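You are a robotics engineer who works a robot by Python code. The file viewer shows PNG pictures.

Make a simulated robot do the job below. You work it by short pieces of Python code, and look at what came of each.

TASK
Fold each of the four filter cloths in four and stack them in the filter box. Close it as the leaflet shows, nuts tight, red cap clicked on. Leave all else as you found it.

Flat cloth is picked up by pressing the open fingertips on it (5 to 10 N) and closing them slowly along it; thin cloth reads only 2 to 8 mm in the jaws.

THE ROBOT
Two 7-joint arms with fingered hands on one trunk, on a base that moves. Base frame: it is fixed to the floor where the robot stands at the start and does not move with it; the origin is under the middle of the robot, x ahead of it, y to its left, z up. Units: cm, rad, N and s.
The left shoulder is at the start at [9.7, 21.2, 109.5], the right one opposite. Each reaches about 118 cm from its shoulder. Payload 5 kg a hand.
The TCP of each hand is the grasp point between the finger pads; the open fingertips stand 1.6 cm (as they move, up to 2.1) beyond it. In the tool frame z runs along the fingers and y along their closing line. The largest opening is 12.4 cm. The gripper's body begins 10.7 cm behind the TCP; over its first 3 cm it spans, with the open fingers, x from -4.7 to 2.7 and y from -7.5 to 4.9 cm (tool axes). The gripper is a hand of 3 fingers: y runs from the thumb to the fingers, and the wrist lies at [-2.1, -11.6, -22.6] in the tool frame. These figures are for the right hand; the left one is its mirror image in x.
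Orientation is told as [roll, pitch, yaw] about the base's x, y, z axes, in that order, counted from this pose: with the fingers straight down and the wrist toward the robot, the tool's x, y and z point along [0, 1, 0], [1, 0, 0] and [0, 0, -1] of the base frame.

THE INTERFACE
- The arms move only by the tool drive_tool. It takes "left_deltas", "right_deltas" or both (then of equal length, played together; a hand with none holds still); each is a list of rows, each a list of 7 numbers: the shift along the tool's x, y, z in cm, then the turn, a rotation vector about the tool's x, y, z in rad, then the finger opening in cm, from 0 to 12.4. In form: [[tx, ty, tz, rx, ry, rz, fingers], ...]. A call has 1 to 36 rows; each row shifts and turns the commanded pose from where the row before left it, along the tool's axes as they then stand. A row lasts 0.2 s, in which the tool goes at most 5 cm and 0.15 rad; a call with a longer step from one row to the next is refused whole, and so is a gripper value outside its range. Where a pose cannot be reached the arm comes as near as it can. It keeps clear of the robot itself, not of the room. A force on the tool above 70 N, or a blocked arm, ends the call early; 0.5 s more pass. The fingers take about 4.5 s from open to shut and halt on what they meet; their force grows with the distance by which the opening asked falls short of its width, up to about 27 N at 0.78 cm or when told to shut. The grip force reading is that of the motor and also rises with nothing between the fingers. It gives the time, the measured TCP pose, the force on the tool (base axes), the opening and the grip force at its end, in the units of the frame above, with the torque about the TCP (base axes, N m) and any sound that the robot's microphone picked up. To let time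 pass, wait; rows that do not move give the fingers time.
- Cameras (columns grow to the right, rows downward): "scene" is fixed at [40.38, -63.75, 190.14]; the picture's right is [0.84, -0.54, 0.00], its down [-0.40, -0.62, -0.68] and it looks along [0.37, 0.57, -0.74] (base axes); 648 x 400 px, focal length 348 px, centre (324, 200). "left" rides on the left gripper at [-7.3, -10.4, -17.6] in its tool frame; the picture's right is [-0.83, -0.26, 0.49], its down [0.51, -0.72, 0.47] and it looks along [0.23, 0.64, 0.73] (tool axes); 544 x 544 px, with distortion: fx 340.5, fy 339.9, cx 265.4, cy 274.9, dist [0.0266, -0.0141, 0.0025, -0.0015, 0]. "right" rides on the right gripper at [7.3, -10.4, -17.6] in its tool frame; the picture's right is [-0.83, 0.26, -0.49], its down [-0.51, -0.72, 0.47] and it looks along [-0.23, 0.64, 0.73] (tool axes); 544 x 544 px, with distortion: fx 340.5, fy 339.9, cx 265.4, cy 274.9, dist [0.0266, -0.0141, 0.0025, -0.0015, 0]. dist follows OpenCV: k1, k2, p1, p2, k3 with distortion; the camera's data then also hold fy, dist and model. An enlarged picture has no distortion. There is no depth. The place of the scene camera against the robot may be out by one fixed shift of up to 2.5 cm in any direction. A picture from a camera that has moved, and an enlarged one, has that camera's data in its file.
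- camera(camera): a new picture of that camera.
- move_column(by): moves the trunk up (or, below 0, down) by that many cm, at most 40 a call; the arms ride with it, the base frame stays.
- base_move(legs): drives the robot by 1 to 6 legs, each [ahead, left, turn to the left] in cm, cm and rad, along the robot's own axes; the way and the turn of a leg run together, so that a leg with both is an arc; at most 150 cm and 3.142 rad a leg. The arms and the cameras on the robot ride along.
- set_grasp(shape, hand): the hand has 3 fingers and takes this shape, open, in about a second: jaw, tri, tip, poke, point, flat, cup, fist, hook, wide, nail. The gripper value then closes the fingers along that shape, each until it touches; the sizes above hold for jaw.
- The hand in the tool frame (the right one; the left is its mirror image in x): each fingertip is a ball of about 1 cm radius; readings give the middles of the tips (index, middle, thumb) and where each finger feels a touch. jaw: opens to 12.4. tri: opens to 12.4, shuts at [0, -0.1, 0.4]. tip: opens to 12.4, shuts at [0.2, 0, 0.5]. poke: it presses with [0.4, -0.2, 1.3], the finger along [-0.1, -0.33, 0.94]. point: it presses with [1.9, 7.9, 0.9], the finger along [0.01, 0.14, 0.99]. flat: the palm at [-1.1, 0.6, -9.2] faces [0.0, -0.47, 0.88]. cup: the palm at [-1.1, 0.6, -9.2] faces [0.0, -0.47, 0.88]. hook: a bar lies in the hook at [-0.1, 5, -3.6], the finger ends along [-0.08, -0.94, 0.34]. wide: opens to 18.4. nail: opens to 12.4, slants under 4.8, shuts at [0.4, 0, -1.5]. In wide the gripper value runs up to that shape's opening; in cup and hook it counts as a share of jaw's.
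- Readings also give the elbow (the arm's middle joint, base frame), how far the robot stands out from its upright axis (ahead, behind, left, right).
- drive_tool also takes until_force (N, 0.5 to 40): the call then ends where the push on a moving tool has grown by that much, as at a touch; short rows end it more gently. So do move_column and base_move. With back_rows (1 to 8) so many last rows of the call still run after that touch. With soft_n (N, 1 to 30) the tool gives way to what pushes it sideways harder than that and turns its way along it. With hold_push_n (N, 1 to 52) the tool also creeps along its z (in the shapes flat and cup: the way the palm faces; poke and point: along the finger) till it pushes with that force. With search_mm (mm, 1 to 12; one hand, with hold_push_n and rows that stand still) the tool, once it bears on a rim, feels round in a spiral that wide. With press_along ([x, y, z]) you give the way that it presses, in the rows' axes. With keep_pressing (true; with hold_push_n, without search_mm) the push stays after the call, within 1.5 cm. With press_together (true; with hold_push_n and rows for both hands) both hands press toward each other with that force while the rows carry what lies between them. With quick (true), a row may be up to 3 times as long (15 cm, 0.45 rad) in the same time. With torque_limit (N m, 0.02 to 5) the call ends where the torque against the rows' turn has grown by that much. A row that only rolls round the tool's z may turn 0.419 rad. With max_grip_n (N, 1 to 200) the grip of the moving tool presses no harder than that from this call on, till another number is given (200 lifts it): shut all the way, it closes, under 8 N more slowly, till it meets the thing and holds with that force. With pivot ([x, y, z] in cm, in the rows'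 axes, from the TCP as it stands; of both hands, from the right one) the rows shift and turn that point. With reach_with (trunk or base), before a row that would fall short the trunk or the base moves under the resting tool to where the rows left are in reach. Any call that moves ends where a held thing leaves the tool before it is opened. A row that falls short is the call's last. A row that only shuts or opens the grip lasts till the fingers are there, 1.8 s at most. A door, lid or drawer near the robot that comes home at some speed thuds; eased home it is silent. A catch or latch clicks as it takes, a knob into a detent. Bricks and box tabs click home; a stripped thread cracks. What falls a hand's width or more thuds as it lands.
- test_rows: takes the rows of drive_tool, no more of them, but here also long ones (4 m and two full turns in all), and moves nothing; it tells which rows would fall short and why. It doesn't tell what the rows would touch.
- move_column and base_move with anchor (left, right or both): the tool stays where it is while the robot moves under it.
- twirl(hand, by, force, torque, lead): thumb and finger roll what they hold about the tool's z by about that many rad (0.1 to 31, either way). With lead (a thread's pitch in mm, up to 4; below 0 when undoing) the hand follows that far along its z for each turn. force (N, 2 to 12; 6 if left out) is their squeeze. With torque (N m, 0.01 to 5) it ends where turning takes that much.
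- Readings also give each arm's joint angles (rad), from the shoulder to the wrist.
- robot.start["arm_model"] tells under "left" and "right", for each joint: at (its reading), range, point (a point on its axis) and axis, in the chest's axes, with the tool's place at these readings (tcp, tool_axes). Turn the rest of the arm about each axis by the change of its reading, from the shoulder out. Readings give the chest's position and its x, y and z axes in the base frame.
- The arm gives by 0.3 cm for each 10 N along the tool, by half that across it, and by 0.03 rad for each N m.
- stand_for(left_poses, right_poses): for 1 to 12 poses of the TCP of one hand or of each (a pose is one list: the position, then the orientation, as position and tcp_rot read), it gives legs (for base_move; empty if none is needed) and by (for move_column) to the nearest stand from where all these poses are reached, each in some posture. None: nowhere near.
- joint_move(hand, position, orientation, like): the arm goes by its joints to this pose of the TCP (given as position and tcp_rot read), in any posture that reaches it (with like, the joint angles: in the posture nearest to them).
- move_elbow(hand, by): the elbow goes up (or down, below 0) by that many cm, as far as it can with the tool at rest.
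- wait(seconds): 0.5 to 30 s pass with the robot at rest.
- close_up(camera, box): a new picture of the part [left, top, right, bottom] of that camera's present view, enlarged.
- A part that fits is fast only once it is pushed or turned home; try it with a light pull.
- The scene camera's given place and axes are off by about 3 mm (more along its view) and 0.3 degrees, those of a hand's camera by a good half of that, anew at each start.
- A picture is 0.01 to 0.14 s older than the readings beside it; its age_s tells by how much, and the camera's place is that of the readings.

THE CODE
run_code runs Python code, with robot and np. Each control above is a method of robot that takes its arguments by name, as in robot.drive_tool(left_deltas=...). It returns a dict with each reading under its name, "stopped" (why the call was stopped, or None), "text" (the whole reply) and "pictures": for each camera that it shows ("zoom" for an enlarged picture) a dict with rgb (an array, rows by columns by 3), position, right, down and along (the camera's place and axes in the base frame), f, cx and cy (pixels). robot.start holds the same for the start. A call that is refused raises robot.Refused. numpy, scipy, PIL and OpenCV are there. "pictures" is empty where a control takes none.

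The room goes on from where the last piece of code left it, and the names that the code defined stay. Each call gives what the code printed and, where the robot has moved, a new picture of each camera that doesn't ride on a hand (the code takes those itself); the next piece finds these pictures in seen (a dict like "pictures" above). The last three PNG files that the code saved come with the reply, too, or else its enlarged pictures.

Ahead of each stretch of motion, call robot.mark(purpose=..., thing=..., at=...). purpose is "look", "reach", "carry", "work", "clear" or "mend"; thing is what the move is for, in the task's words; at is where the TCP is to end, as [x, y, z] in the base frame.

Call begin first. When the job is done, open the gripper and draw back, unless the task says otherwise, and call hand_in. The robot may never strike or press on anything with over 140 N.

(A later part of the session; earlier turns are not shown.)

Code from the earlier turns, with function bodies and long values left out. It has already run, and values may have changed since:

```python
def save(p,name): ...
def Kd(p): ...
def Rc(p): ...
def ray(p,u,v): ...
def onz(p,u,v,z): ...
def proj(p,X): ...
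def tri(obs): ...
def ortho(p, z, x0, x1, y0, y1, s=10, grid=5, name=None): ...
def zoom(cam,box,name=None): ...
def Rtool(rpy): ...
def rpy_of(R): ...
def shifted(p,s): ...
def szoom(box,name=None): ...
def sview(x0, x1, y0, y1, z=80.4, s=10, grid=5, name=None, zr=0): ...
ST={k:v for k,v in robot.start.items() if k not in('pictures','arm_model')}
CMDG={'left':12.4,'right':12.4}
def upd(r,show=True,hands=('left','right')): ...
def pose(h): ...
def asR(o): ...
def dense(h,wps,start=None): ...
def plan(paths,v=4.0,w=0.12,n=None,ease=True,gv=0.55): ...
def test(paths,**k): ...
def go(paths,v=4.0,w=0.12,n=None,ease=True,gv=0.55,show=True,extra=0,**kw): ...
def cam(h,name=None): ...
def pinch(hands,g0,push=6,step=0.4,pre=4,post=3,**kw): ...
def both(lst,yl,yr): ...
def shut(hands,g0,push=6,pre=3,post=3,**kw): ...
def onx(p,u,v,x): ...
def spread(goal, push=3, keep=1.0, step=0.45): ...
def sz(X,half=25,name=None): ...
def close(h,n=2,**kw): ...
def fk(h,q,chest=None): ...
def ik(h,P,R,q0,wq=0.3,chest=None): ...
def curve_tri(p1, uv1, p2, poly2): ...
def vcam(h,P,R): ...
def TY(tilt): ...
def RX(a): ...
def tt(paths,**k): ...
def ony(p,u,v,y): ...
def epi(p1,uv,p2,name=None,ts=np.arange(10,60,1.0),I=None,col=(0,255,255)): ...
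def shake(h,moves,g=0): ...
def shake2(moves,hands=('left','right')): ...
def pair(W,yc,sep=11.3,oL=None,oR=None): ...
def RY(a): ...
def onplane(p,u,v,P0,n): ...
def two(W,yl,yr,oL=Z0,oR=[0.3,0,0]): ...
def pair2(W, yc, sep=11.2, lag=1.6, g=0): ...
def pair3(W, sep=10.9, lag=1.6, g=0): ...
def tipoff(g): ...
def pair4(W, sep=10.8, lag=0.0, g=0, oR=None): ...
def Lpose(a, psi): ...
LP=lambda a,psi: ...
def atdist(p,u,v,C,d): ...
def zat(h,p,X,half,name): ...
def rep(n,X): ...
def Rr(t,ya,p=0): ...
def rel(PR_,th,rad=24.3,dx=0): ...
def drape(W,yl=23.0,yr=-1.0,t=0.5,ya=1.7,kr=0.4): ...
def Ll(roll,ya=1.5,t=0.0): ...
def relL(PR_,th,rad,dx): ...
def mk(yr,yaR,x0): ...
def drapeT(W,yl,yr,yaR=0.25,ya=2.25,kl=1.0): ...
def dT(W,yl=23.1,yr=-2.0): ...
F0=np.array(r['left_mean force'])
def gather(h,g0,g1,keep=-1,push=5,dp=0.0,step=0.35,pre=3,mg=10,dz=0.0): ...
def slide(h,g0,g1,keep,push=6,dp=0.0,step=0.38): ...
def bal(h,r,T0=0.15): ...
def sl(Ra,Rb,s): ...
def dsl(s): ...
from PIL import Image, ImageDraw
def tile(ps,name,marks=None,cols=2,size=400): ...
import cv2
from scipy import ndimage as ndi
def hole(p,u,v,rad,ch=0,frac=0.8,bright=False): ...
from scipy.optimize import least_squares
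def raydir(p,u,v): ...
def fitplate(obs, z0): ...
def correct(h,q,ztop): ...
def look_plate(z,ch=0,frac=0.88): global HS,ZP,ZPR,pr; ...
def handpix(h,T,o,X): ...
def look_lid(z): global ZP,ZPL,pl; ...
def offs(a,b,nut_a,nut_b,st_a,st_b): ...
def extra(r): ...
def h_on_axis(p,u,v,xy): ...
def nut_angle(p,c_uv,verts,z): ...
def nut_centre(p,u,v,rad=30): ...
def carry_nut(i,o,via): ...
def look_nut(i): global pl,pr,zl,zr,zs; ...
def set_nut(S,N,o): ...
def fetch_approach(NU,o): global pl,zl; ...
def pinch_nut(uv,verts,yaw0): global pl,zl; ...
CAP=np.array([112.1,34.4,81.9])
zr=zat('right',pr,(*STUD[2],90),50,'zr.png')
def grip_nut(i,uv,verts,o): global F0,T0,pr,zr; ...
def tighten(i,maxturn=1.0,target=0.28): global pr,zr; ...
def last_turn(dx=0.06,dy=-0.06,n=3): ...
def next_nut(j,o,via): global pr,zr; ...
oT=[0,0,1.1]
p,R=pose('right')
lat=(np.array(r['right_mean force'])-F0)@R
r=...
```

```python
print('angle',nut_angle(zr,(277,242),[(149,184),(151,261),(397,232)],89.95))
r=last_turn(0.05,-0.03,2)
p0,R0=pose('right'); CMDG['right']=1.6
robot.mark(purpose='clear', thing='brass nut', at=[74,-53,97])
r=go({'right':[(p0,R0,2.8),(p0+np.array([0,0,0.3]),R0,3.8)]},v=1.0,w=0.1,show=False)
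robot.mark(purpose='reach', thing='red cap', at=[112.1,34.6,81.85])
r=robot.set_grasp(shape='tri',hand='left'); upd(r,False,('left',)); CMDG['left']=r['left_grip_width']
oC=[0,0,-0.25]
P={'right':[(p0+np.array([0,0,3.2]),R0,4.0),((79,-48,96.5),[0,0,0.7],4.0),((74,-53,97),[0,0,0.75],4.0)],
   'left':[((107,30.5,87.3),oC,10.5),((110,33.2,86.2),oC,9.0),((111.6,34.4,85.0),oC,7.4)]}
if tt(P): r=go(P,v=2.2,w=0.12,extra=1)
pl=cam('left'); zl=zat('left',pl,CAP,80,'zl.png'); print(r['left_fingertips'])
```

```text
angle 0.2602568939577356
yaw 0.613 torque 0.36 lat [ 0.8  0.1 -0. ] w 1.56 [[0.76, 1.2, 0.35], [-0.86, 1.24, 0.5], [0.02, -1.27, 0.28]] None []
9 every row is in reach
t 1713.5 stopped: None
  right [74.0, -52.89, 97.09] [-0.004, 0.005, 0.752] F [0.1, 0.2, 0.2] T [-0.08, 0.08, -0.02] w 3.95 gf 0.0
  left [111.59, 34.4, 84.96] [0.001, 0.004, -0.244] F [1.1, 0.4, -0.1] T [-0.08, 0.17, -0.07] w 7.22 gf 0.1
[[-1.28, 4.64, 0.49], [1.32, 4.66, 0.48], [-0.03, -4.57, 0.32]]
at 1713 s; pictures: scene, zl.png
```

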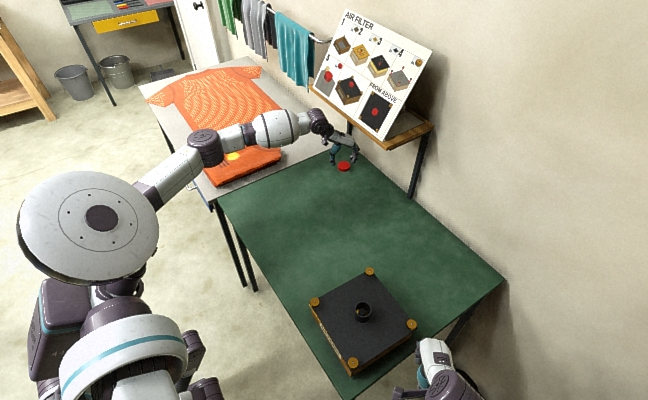

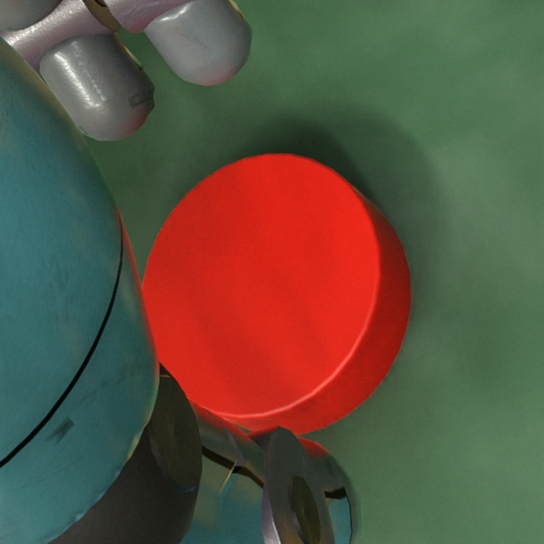

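```python
def circ(p,pts,z):
    X=np.array([onz(p,u,v,z)[:2] for u,v in pts]); A=np.c_[2*X,np.ones(len(X))]; s=np.linalg.lstsq(A,(X**2).sum(1),rcond=None)[0]
    rr=np.sqrt(s[2]+s[:2]@s[:2]); return s[:2],rr,np.std(np.linalg.norm(X-s[:2],axis=1))
rim=[(275,153),(320,163),(356,191),(377,235),(380,280),(366,330),(335,376),(290,407),(245,417),(205,409),(143,285),(155,238),(185,197),(228,164)]
print(circ(zl,rim,81.95))
pr=cam('right')
zs=sz((73.3,-29.9,91),6,'s.png'); zr=zat('right',pr,(73.3,-29.9,91),42,'zr.png')
ZSsp,ZRsp=zs,zr
```

```text
(array([112.266,  34.731]), np.float64(2.76186288649381), np.float64(0.014784069613238587))
at 1713 s; pictures: s.png, zr.png
```

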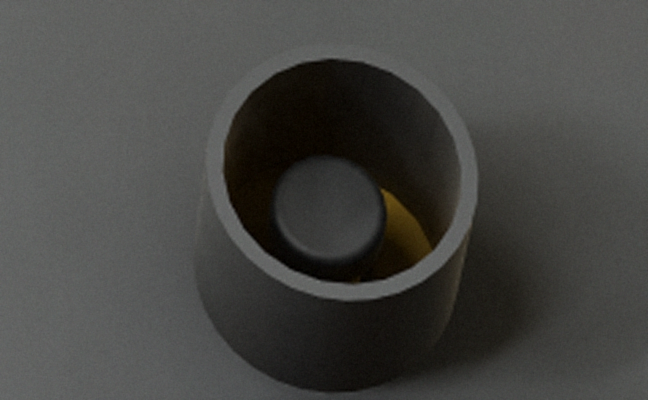

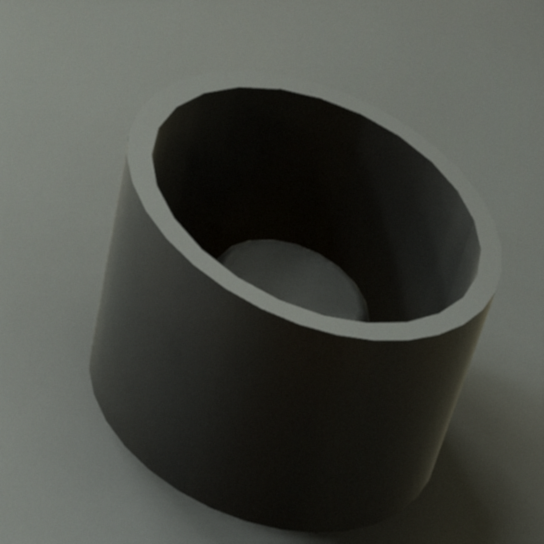

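```python
inS=[(340,58),(400,78),(445,125),(459,180),(448,232),(408,272),(355,283),(300,270),(250,232),(224,175),(232,118),(275,73)]
inR=[(245,87),(320,98),(395,135),(455,190),(480,250),(470,290),(430,318),(365,322),(290,303),(220,262),(170,210),(152,155),(170,110)]
for z in (92.0,92.2,92.4): print(z,circ(ZSsp,inS,z),circ(ZRsp,inR,z))
print('outer',circ(ZSsp,[(206,165),(250,255),(350,301),(440,275),(477,185),(340,44)],92.2))
RC=Rtool(oC); T=np.array([112.27,34.73,0])-0.1*RC[:,1]
P={'left':[((T[0],T[1],83.4),oC,7.0),((T[0],T[1],81.9),oC,6.4)]}
if tt(P):
    r=go(P,v=1.0,w=0.1)
    r=close('left',2,max_grip_n=14); CMDG['left']=0
pl=cam('left'); zl=zat('left',pl,CAP,85,'zl.png')
```

```text
92.0 (array([ 73.524, -29.762]), np.float64(2.178730017376748), np.float64(0.027909602014724737)) (array([ 73.888, -29.557]), np.float64(2.1843373935443453), np.float64(0.02269683934613206))
92.2 (array([ 73.453, -29.829]), np.float64(2.1742456592462127), np.float64(0.02785215724198139)) (array([ 73.779, -29.776]), np.float64(2.1652351863422172), np.float64(0.022498353650056976))
92.4 (array([ 73.382, -29.895]), np.float64(2.169761301115794), np.float64(0.027794712469241468)) (array([ 73.67 , -29.994]), np.float64(2.1461329791397747), np.float64(0.022299867953983803))
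outer (array([ 73.459, -29.868]), np.float64(2.4907406784334216), np.float64(0.04189294378218078))
2 every row is in reach
t 1714.9 stopped: None
  left [112.19, 34.8, 81.9] [-0.002, -0.003, -0.255] F [1.5, 0.5, 0.1] T [-0.07, 0.26, -0.09] w 6.31 gf 0.1
t 1716.4 stopped: None
  left [112.18, 34.81, 81.93] [-0.002, -0.003, -0.253] F [0.9, 0.4, 0.1] T [-0.07, 0.16, -0.06] w 4.79 gf 13.9
   | left_mean force: [1.26, 0.44, 0.1]
   | left_touch: [[-1.11, 2.67, 0.57], [0.86, 2.72, 0.53], [-0.09, -2.74, 0.43]]
   | right_mean force: [0.23, 0.16, 0.21]
   tips [[-1.19, 3.28, 0.48], [1.26, 3.28, 0.49], [0.0, -3.51, 0.33]]
at 1716 s; pictures: scene, zl.png
```

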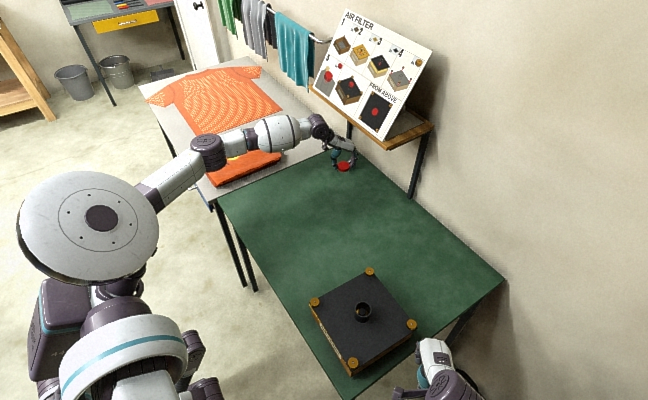

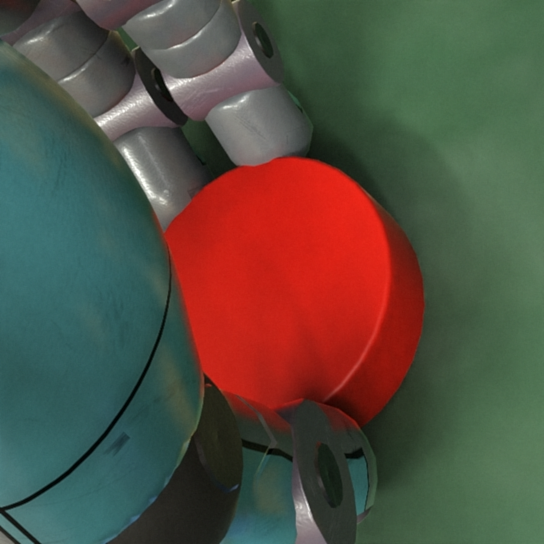

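```python
p,R=pose('left')
rim=[(290,156),(335,167),(368,197),(387,240),(391,285),(381,335),(355,375),(330,398),(167,233),(190,200),(222,174)]
c,rr,sd=circ(zl,rim,81.95); CT=(np.array([*c,81.95])-p)@R; print(c,rr,sd,CT)
SPT=np.array([73.45,-29.84,92.2]); oC2=[0,0,-0.65]; RC2=Rtool(oC2)
T=SPT+np.array([0.12,0.08,0])-RC2@np.array([CT[0],CT[1],0]); T[2]=95.0
robot.mark(purpose='carry', thing='red cap', at=[T[0],T[1],92.4])
P={'left':[(p+np.array([-0.2,-0.1,1.8]),oC,0),((106,29,85.5),[0,0,-0.3],0),((96,16,90),[0,0,-0.45],0),((80,-14,96.3),oC2,0),(T+np.array([0.5,1.2,1.0]),oC2,0),(T,oC2,0)]}
if tt(P): r=go(P,v=3.4,w=0.12,extra=2)
def look_cap(z):
    global pl,pr,zl,zr,zs
    pl=cam('left'); pr=cam('right')
    zl=zat('left',pl,(73.45,-29.84,z),95,'zl.png'); zs=sz((73.45,-29.84,z),7,'s.png'); zr=zat('right',pr,(73.45,-29.84,z),55,'zr.png')
look_cap(93.2)
```

```text
[112.072  34.722] 2.7685810283219183 0.02824056808422503 [-0.113 -0.083 -0.02 ]
22 every row is in reach
t 1722.0 stopped: None
  left [73.9, -29.79, 94.81] [0.002, 0.003, -0.646] F [1.1, 0.7, -0.1] T [-0.11, 0.18, -0.1] w 4.79 gf 14.4
   | left_mean force: [1.26, 0.21, -0.29]
   | left_touch: [[-1.1, 2.6, 0.49], [0.84, 2.68, 0.54], [-0.11, -2.82, 0.37]]
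   | right_mean force: [0.1, 0.48, -0.02]
at 1722 s; pictures: scene, zl.png, s.png, zr.png
```

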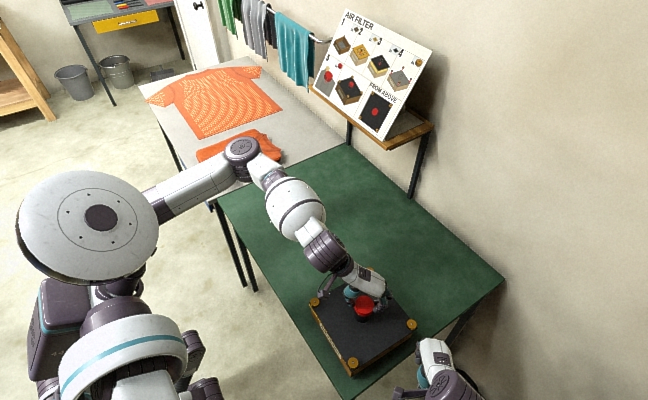

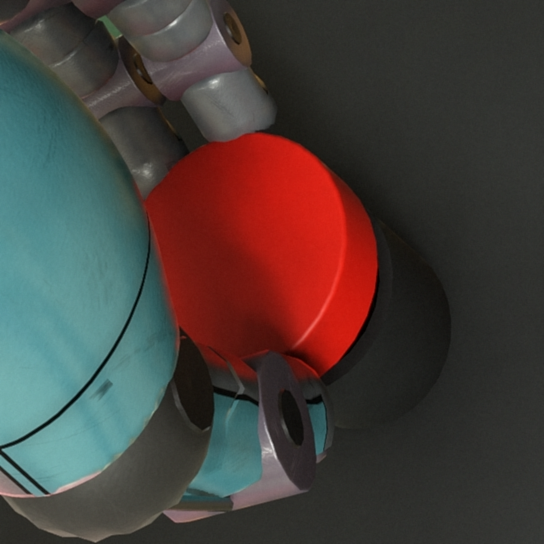

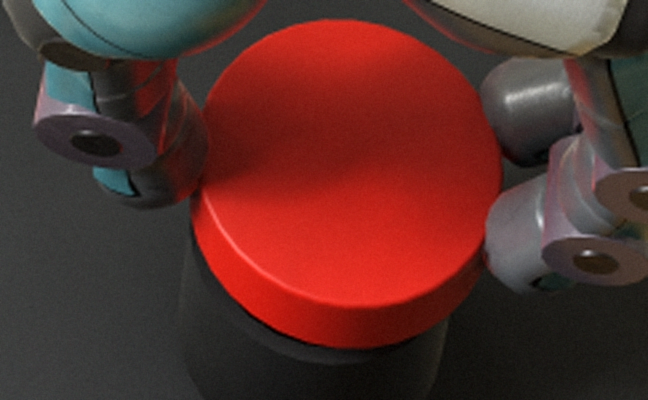

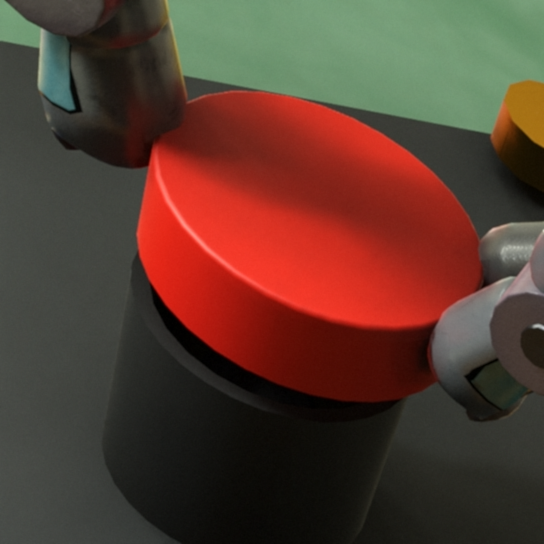

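```python
bS=np.array([0,0,0.]); bR=np.array([73.453-73.779,-29.829+29.776,0])
def fitcap(sets,z0):
    rays=[]
    for p,b,top,pts in sets:
        for u,v in pts:
            o,d=raydir(p,u,v); rays.append((o+b,d,top))
    def res(q):
        n=np.array([q[3],q[4],1.]); n/=np.linalg.norm(n); out=[]
        for o,d,top in rays:
            c=q[:3]+n*(q[6] if top else 0)
            X=o+d*((c-o)@n)/(d@n); out.append(np.linalg.norm(X-c)-q[5])
        return out
    s=least_squares(res,[73.45,-29.84,z0,0,0,2.76,1.55]); print(np.round(s.x,3),'rms',np.sqrt(np.mean(s.fun**2)).round(3),'off',s.x[:3]-np.array([73.453,-29.829,92.2])); return s.x
sets=[(zs,bS,1,[(205,125),(230,70),(280,30),(340,18),(400,30),(455,65),(490,115),(503,165)]),
      (zs,bS,0,[(191,205),(205,255),(245,305),(300,338),(355,348),(410,337),(455,305),(482,265)]),
      (zr,bR,1,[(190,102),(240,91),(300,99),(360,122),(420,162),(460,205),(481,245)]),
      (zr,bR,0,[(137,240),(148,280),(180,322),(230,360),(290,389),(350,402),(400,399),(435,382)])]
# snap the points to the edge of the red region
def snap(p,pts):
    im=np.asarray(p['rgb']).astype(float); m=((im[:,:,0]>1.9*im[:,:,1])&(im[:,:,0]>70)).astype('uint8')
    m=ndi.binary_opening(m,iterations=2); lab,n=ndi.label(m); k=1+np.argmax(ndi.sum(m,lab,range(1,n+1)))
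    cs,_=cv2.findContours((lab==k).astype('uint8'),cv2.RETR_EXTERNAL,cv2.CHAIN_APPROX_NONE); C=max(cs,key=len)[:,0,:]
    return [tuple(C[np.argmin(np.hypot(*(C-np.array(q_)).T))]) for q_ in pts]
q=fitcap(sets,93.2)
sets2=[(p,b,t,snap(p,pts)) for p,b,t,pts in sets]
q=fitcap(sets2,93.2)
```

```text
[ 73.804 -29.735  92.883   0.014  -0.009   2.747   1.718] rms 0.023 off [0.351 0.094 0.683]
[ 73.787 -29.696  93.122  -0.06   -0.047   2.761   1.372] rms 0.067 off [0.334 0.133 0.922]
at 1722 s; pictures: none, as the robot has not moved
```

```python
p,R=pose('left')
r=go({'left':[(p+np.array([-0.32,-0.07,-0.55]),oC2,0)]},v=0.35,w=0.02,extra=2)
look_cap(92.8)
```

```text
t 1723.0 stopped: None
  left [73.55, -29.86, 94.28] [0.002, 0.003, -0.646] F [1.2, 0.3, -0.3] T [-0.07, 0.19, -0.1] w 4.75 gf 13.9
   | left_mean force: [1.15, 0.4, -0.25]
   | left_touch: [[-1.13, 2.59, 0.47], [0.97, 2.74, 0.49], [-0.05, -2.76, 0.4]]
   | right_mean force: [0.2, 0.45, -0.06]
at 1723 s; pictures: scene, zl.png, s.png, zr.png
```

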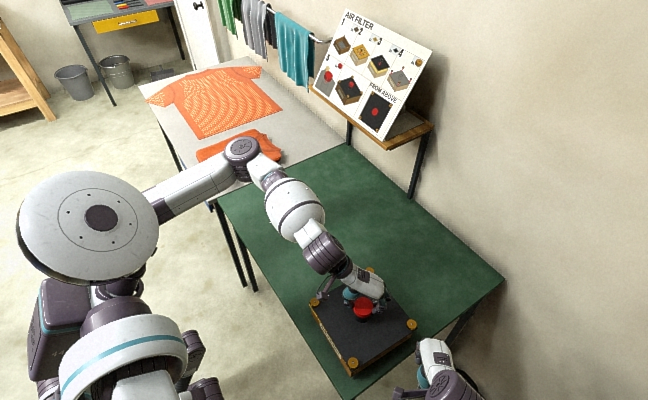

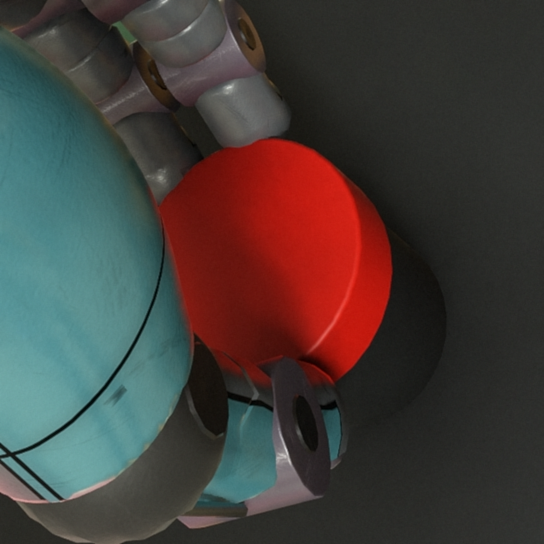

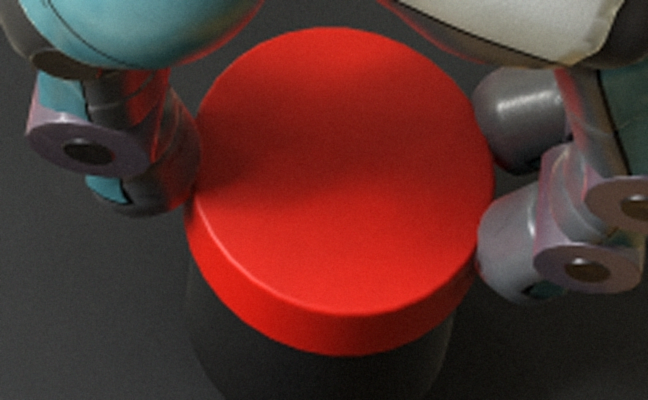

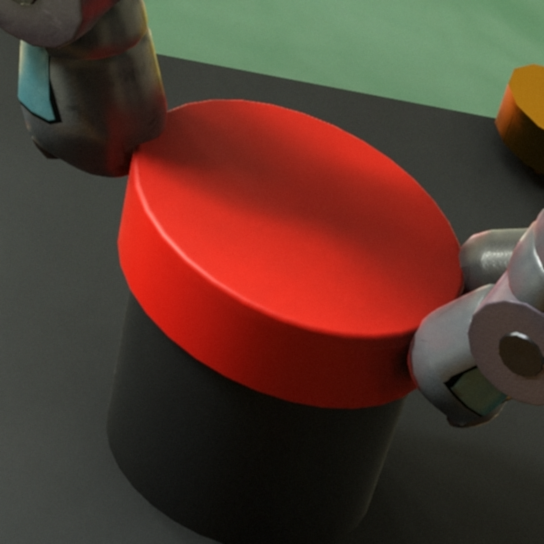

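```python
sets=[(zs,bS,1,[(197,130),(222,78),(272,38),(332,26),(392,38),(447,73),(482,123),(495,172)]),
      (zs,bS,0,[(185,213),(198,261),(238,311),(292,344),(347,355),(402,344),(447,312),(474,272)]),
      (zr,bR,1,[(170,110),(220,99),(280,106),(340,129),(400,170),(440,212),(460,250)]),
      (zr,bR,0,[(118,247),(130,288),(161,329),(211,367),(271,396),(331,408),(381,405),(416,389)])]
q=fitcap(sets,92.5)
off=q[:2]-np.array([73.453,-29.829])
if np.abs(off).max()<0.2:
    p,R=pose('left'); sh=np.array([-off[0],-off[1],0])@R
    robot.mark(purpose='work', thing='red cap', at=[p[0],p[1],92.5])
    r=robot.drive_tool(left_deltas=[[sh[0],sh[1],0.05,0,0,0,0]]+[[0,0,0.15,0,0,0,0]]*13,until_force=6,max_grip_n=24); upd(r,True,('left',)); print(extra(r))
    look_cap(92.2)
```

```text
[ 73.479 -29.753  92.376   0.024  -0.019   2.75    1.677] rms 0.018 off [0.026 0.076 0.176]
t 1726.5 stopped: stopped in row 14 (left hand): the force on the tool changed by as much as was asked; the commanded pose now lies on the row's line, as far along as the tool got
  left [73.55, -29.93, 92.8] [0.0, 0.0, -0.651] F [1.6, 0.1, 1.4] T [-0.1, 0.21, -0.1] w 4.52 gf 24.1
   | left_touch: [[-1.08, 2.56, 0.44], [0.87, 2.72, 0.56], [-0.07, -2.88, 0.39]]
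["left joints allow a turn about the tool's z of: [2.967, -2.269]", "stopped in row 14 (left hand): the force on the tool changed by as much as was asked; the commanded pose now lies on the row's line, as far along as the tool got"]
at 1726 s; pictures: scene, zl.png, s.png, zr.png
```

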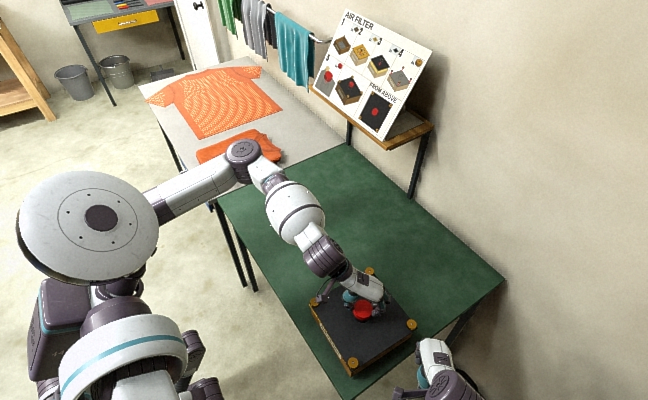

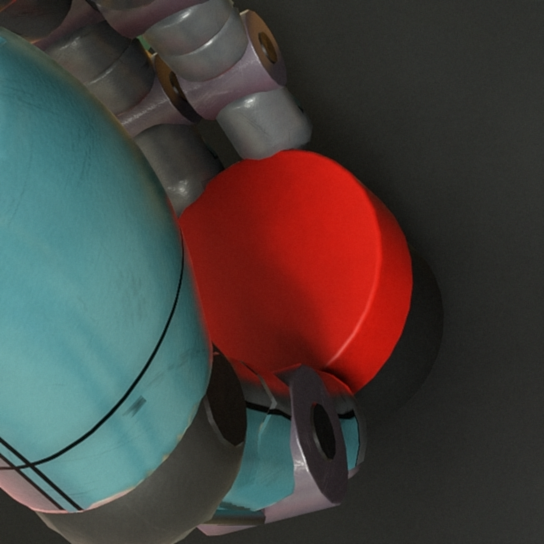

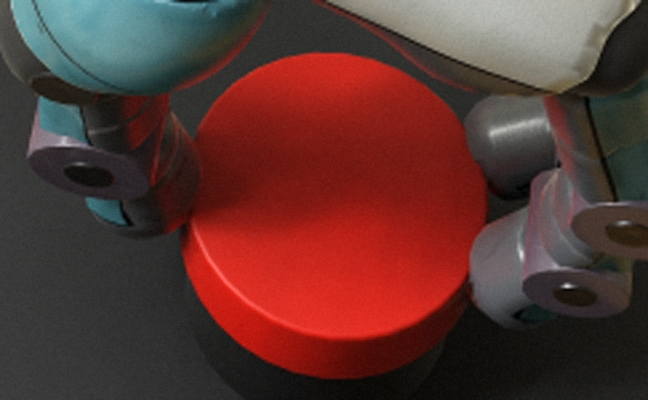

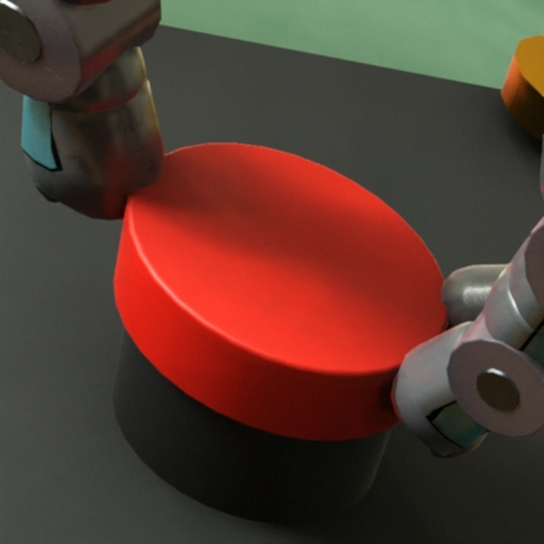

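```python
r=robot.drive_tool(left_deltas=[[0,0,0,0,0,0,0]]*7,hold_push_n=20,max_grip_n=27); upd(r,True,('left',)); print(extra(r))
look_cap(92.2)
```

```text
t 1728.2 stopped: None
  left [73.62, -29.89, 92.13] [0.0, -0.017, -0.648] F [3.5, 2.7, 15.7] T [-0.33, -0.17, 0.01] w 4.48 gf 27.1
   | left_mean force: [1.85, 1.65, 13.23]
   | left_touch: [[-1.17, 2.57, 0.36], [0.9, 2.46, 0.42], [0.0, -2.78, -0.02]]
   | right_mean force: [0.25, 0.44, 0.11]
   | heard: snap
["left joints allow a turn about the tool's z of: [3.142, -2.269]", 'heard: snap']
at 1728 s; pictures: scene, zl.png, s.png, zr.png
```

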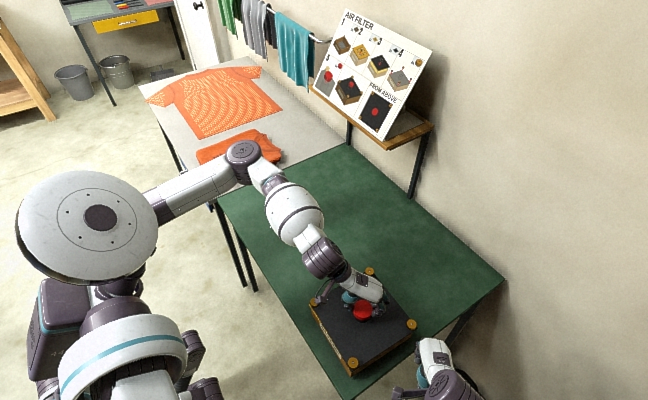

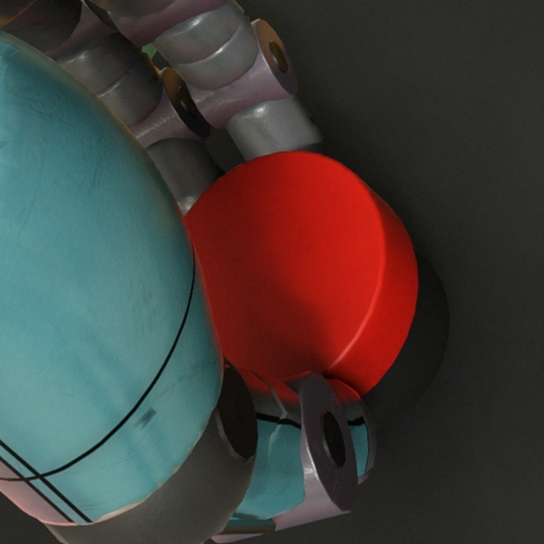

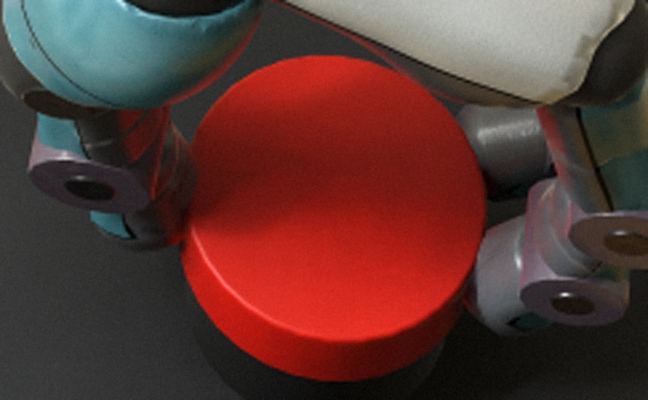

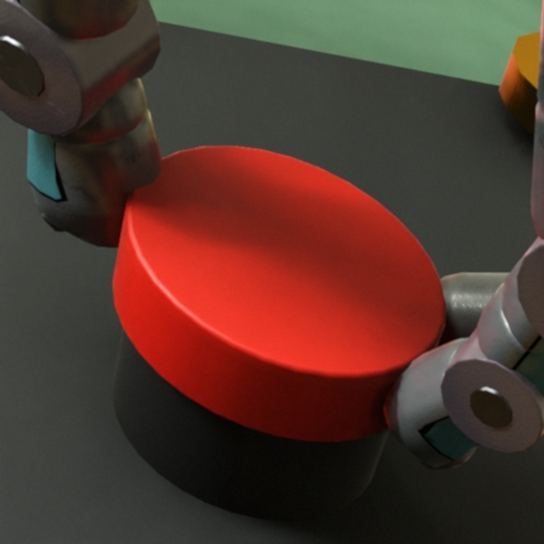

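```python
r=robot.drive_tool(left_deltas=[[0,0,-0.2,0,0,0,0]]*2+[[0,0,0,0,0,0,0]]*2); upd(r,True,('left',))
for k in range(5):
    if r['left_mean force'][2]<-2.6 or any('heard' in l for l in extra(r)): break
    step=float(np.clip((r['left_mean force'][2]+3.5)*0.03,0.05,0.2))
    r=robot.drive_tool(left_deltas=[[0,0,-step,0,0,0,0]]+[[0,0,0,0,0,0,0]]*2); upd(r,False,('left',)); print(r['left_position'],r['left_mean force'],[l for l in extra(r) if 'heard' in l])
look_cap(92.2)
```

```text
t 1729.0 stopped: None
  left [73.63, -29.89, 92.17] [-0.002, -0.016, -0.646] F [2.3, 3.0, 9.6] T [-0.3, -0.2, -0.01] w 4.45 gf 27.2
   | left_mean force: [2.51, 3.09, 9.64]
   | left_touch: [[-1.14, 2.48, 0.45], [0.93, 2.56, 0.42], [-0.15, -2.81, 0.07]]
   | right_mean force: [0.21, 0.58, 0.08]
[73.65, -29.89, 92.21] [2.22, 2.73, 6.31] []
[73.66, -29.89, 92.22] [2.07, 2.32, 3.94] []
[73.65, -29.89, 92.24] [1.94, 2.5, 0.4] []
[73.65, -29.89, 92.25] [1.89, 2.68, -1.58] []
[73.66, -29.85, 92.27] [1.88, 3.01, -3.55] []
at 1733 s; pictures: scene, zl.png, s.png, zr.png
```

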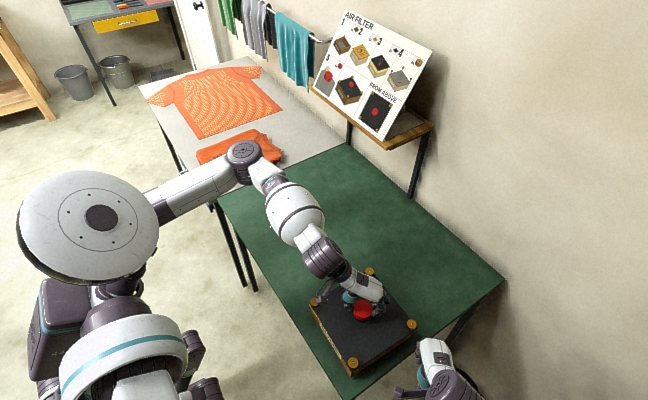

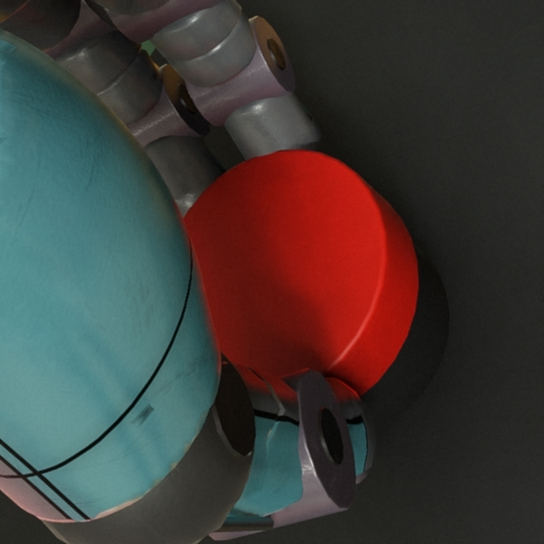

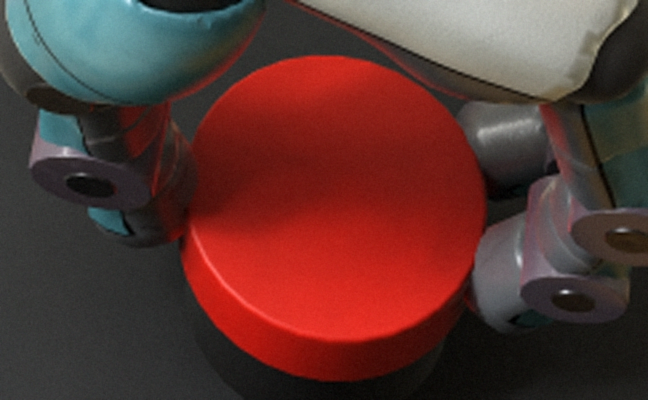

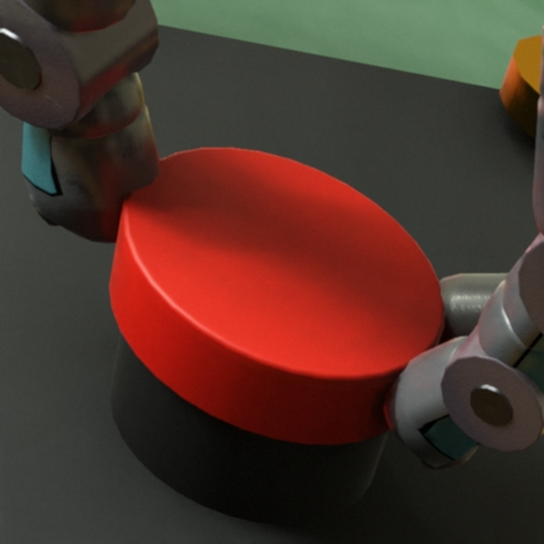

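```python
robot.mark(purpose='clear', thing='red cap', at=[68,2,102])
r=robot.drive_tool(left_deltas=[[0,0,0.2,0,0,0,5.6],[0,0,0,0,0,0,7.0],[0,0,0,0,0,0,7.0]]); upd(r,True,('left',)); CMDG['left']=7.0
p,R=pose('left')
P={'left':[(p+np.array([0,0,3.5]),R,7.4),((72,-18,100),[0,0,-0.8],7.6),((70,1,101),[0,0,-1.0],7.6)]}
if ST['left_grip_width']>6 and tt(P): r=go(P,v=3.0,w=0.1,extra=2)
print(extra(r))
pl=cam('left','l.png'); pr=cam('right','r.png')
zs=sz((73.4,-29.9,88),30,'s.png')
```

```text
t 1734.0 stopped: None
  left [73.54, -30.01, 92.24] [-0.002, 0.0, -0.648] F [1.1, 0.3, -0.1] T [-0.06, 0.16, -0.08] w 6.95 gf 0.0
   | left_mean force: [1.13, 0.4, -0.11]
   | right_mean force: [0.22, 0.57, 0.13]
11 every row is in reach
t 1737.4 stopped: None
  left [70.12, 0.98, 101.02] [0.003, -0.002, -1.003] F [1.2, 0.3, 0.0] T [-0.05, 0.19, -0.1] w 7.49 gf 0.1
   | left_mean force: [0.91, 0.63, -0.11]
   | right_mean force: [0.48, 0.63, 0.24]
["left joints allow a turn about the tool's z of: [3.316, -2.793]"]
at 1737 s; pictures: scene, l.png, r.png, s.png
```

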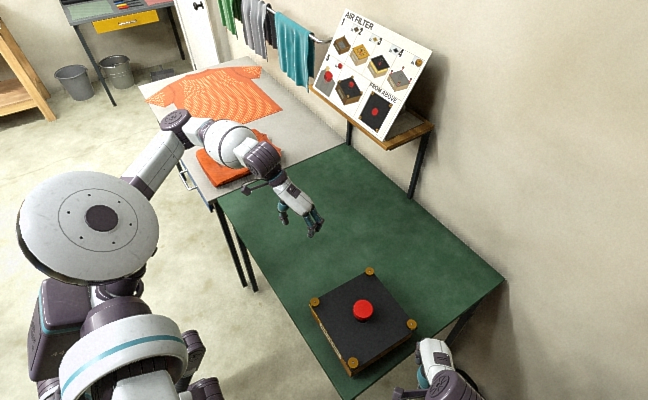

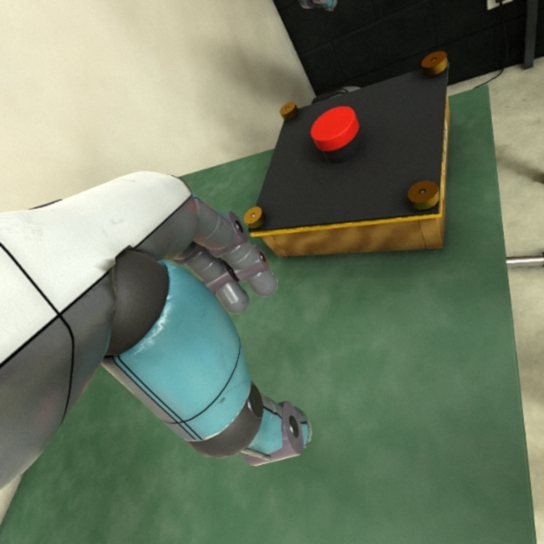

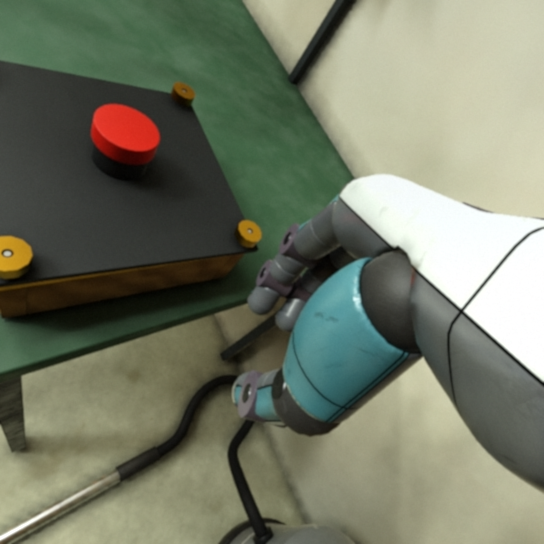

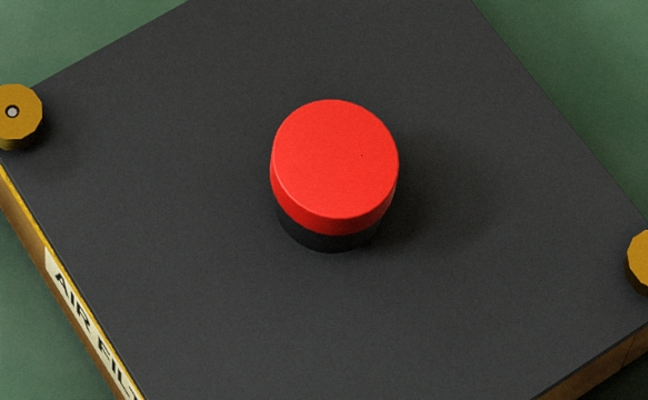

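```python
zl=zoom('left',[235,45,465,275],'zl.png')
zr=zoom('right',[0,70,280,350],'zr.png')
a=np.asarray(robot.start['pictures']['scene']['rgb']); b=np.asarray(robot.camera(camera='scene')['pictures']['scene']['rgb'])
Image.fromarray(np.vstack([a,b]).astype('uint8')).save('s.png')
```

```text
at 1737 s; pictures: zl.png, zr.png, s.png
```

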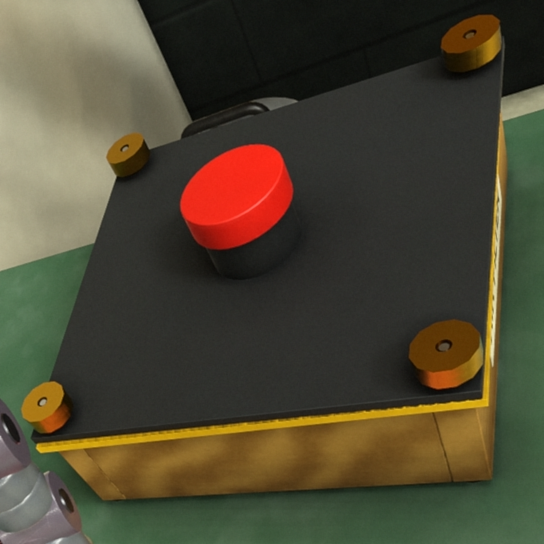

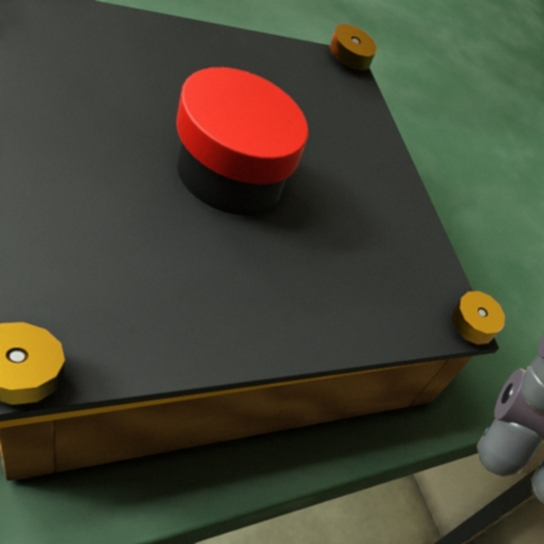

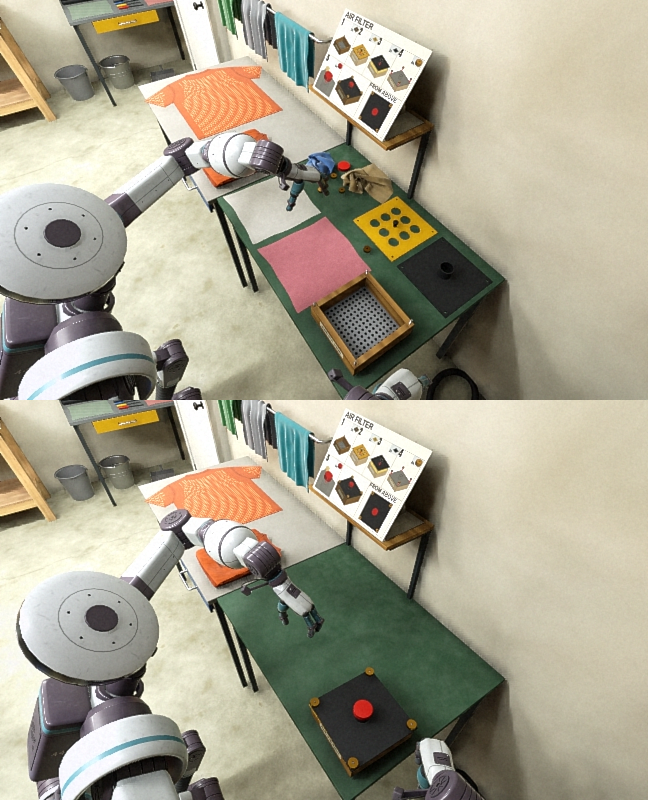

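Request:
hand_in()

```text
Handed in.
```

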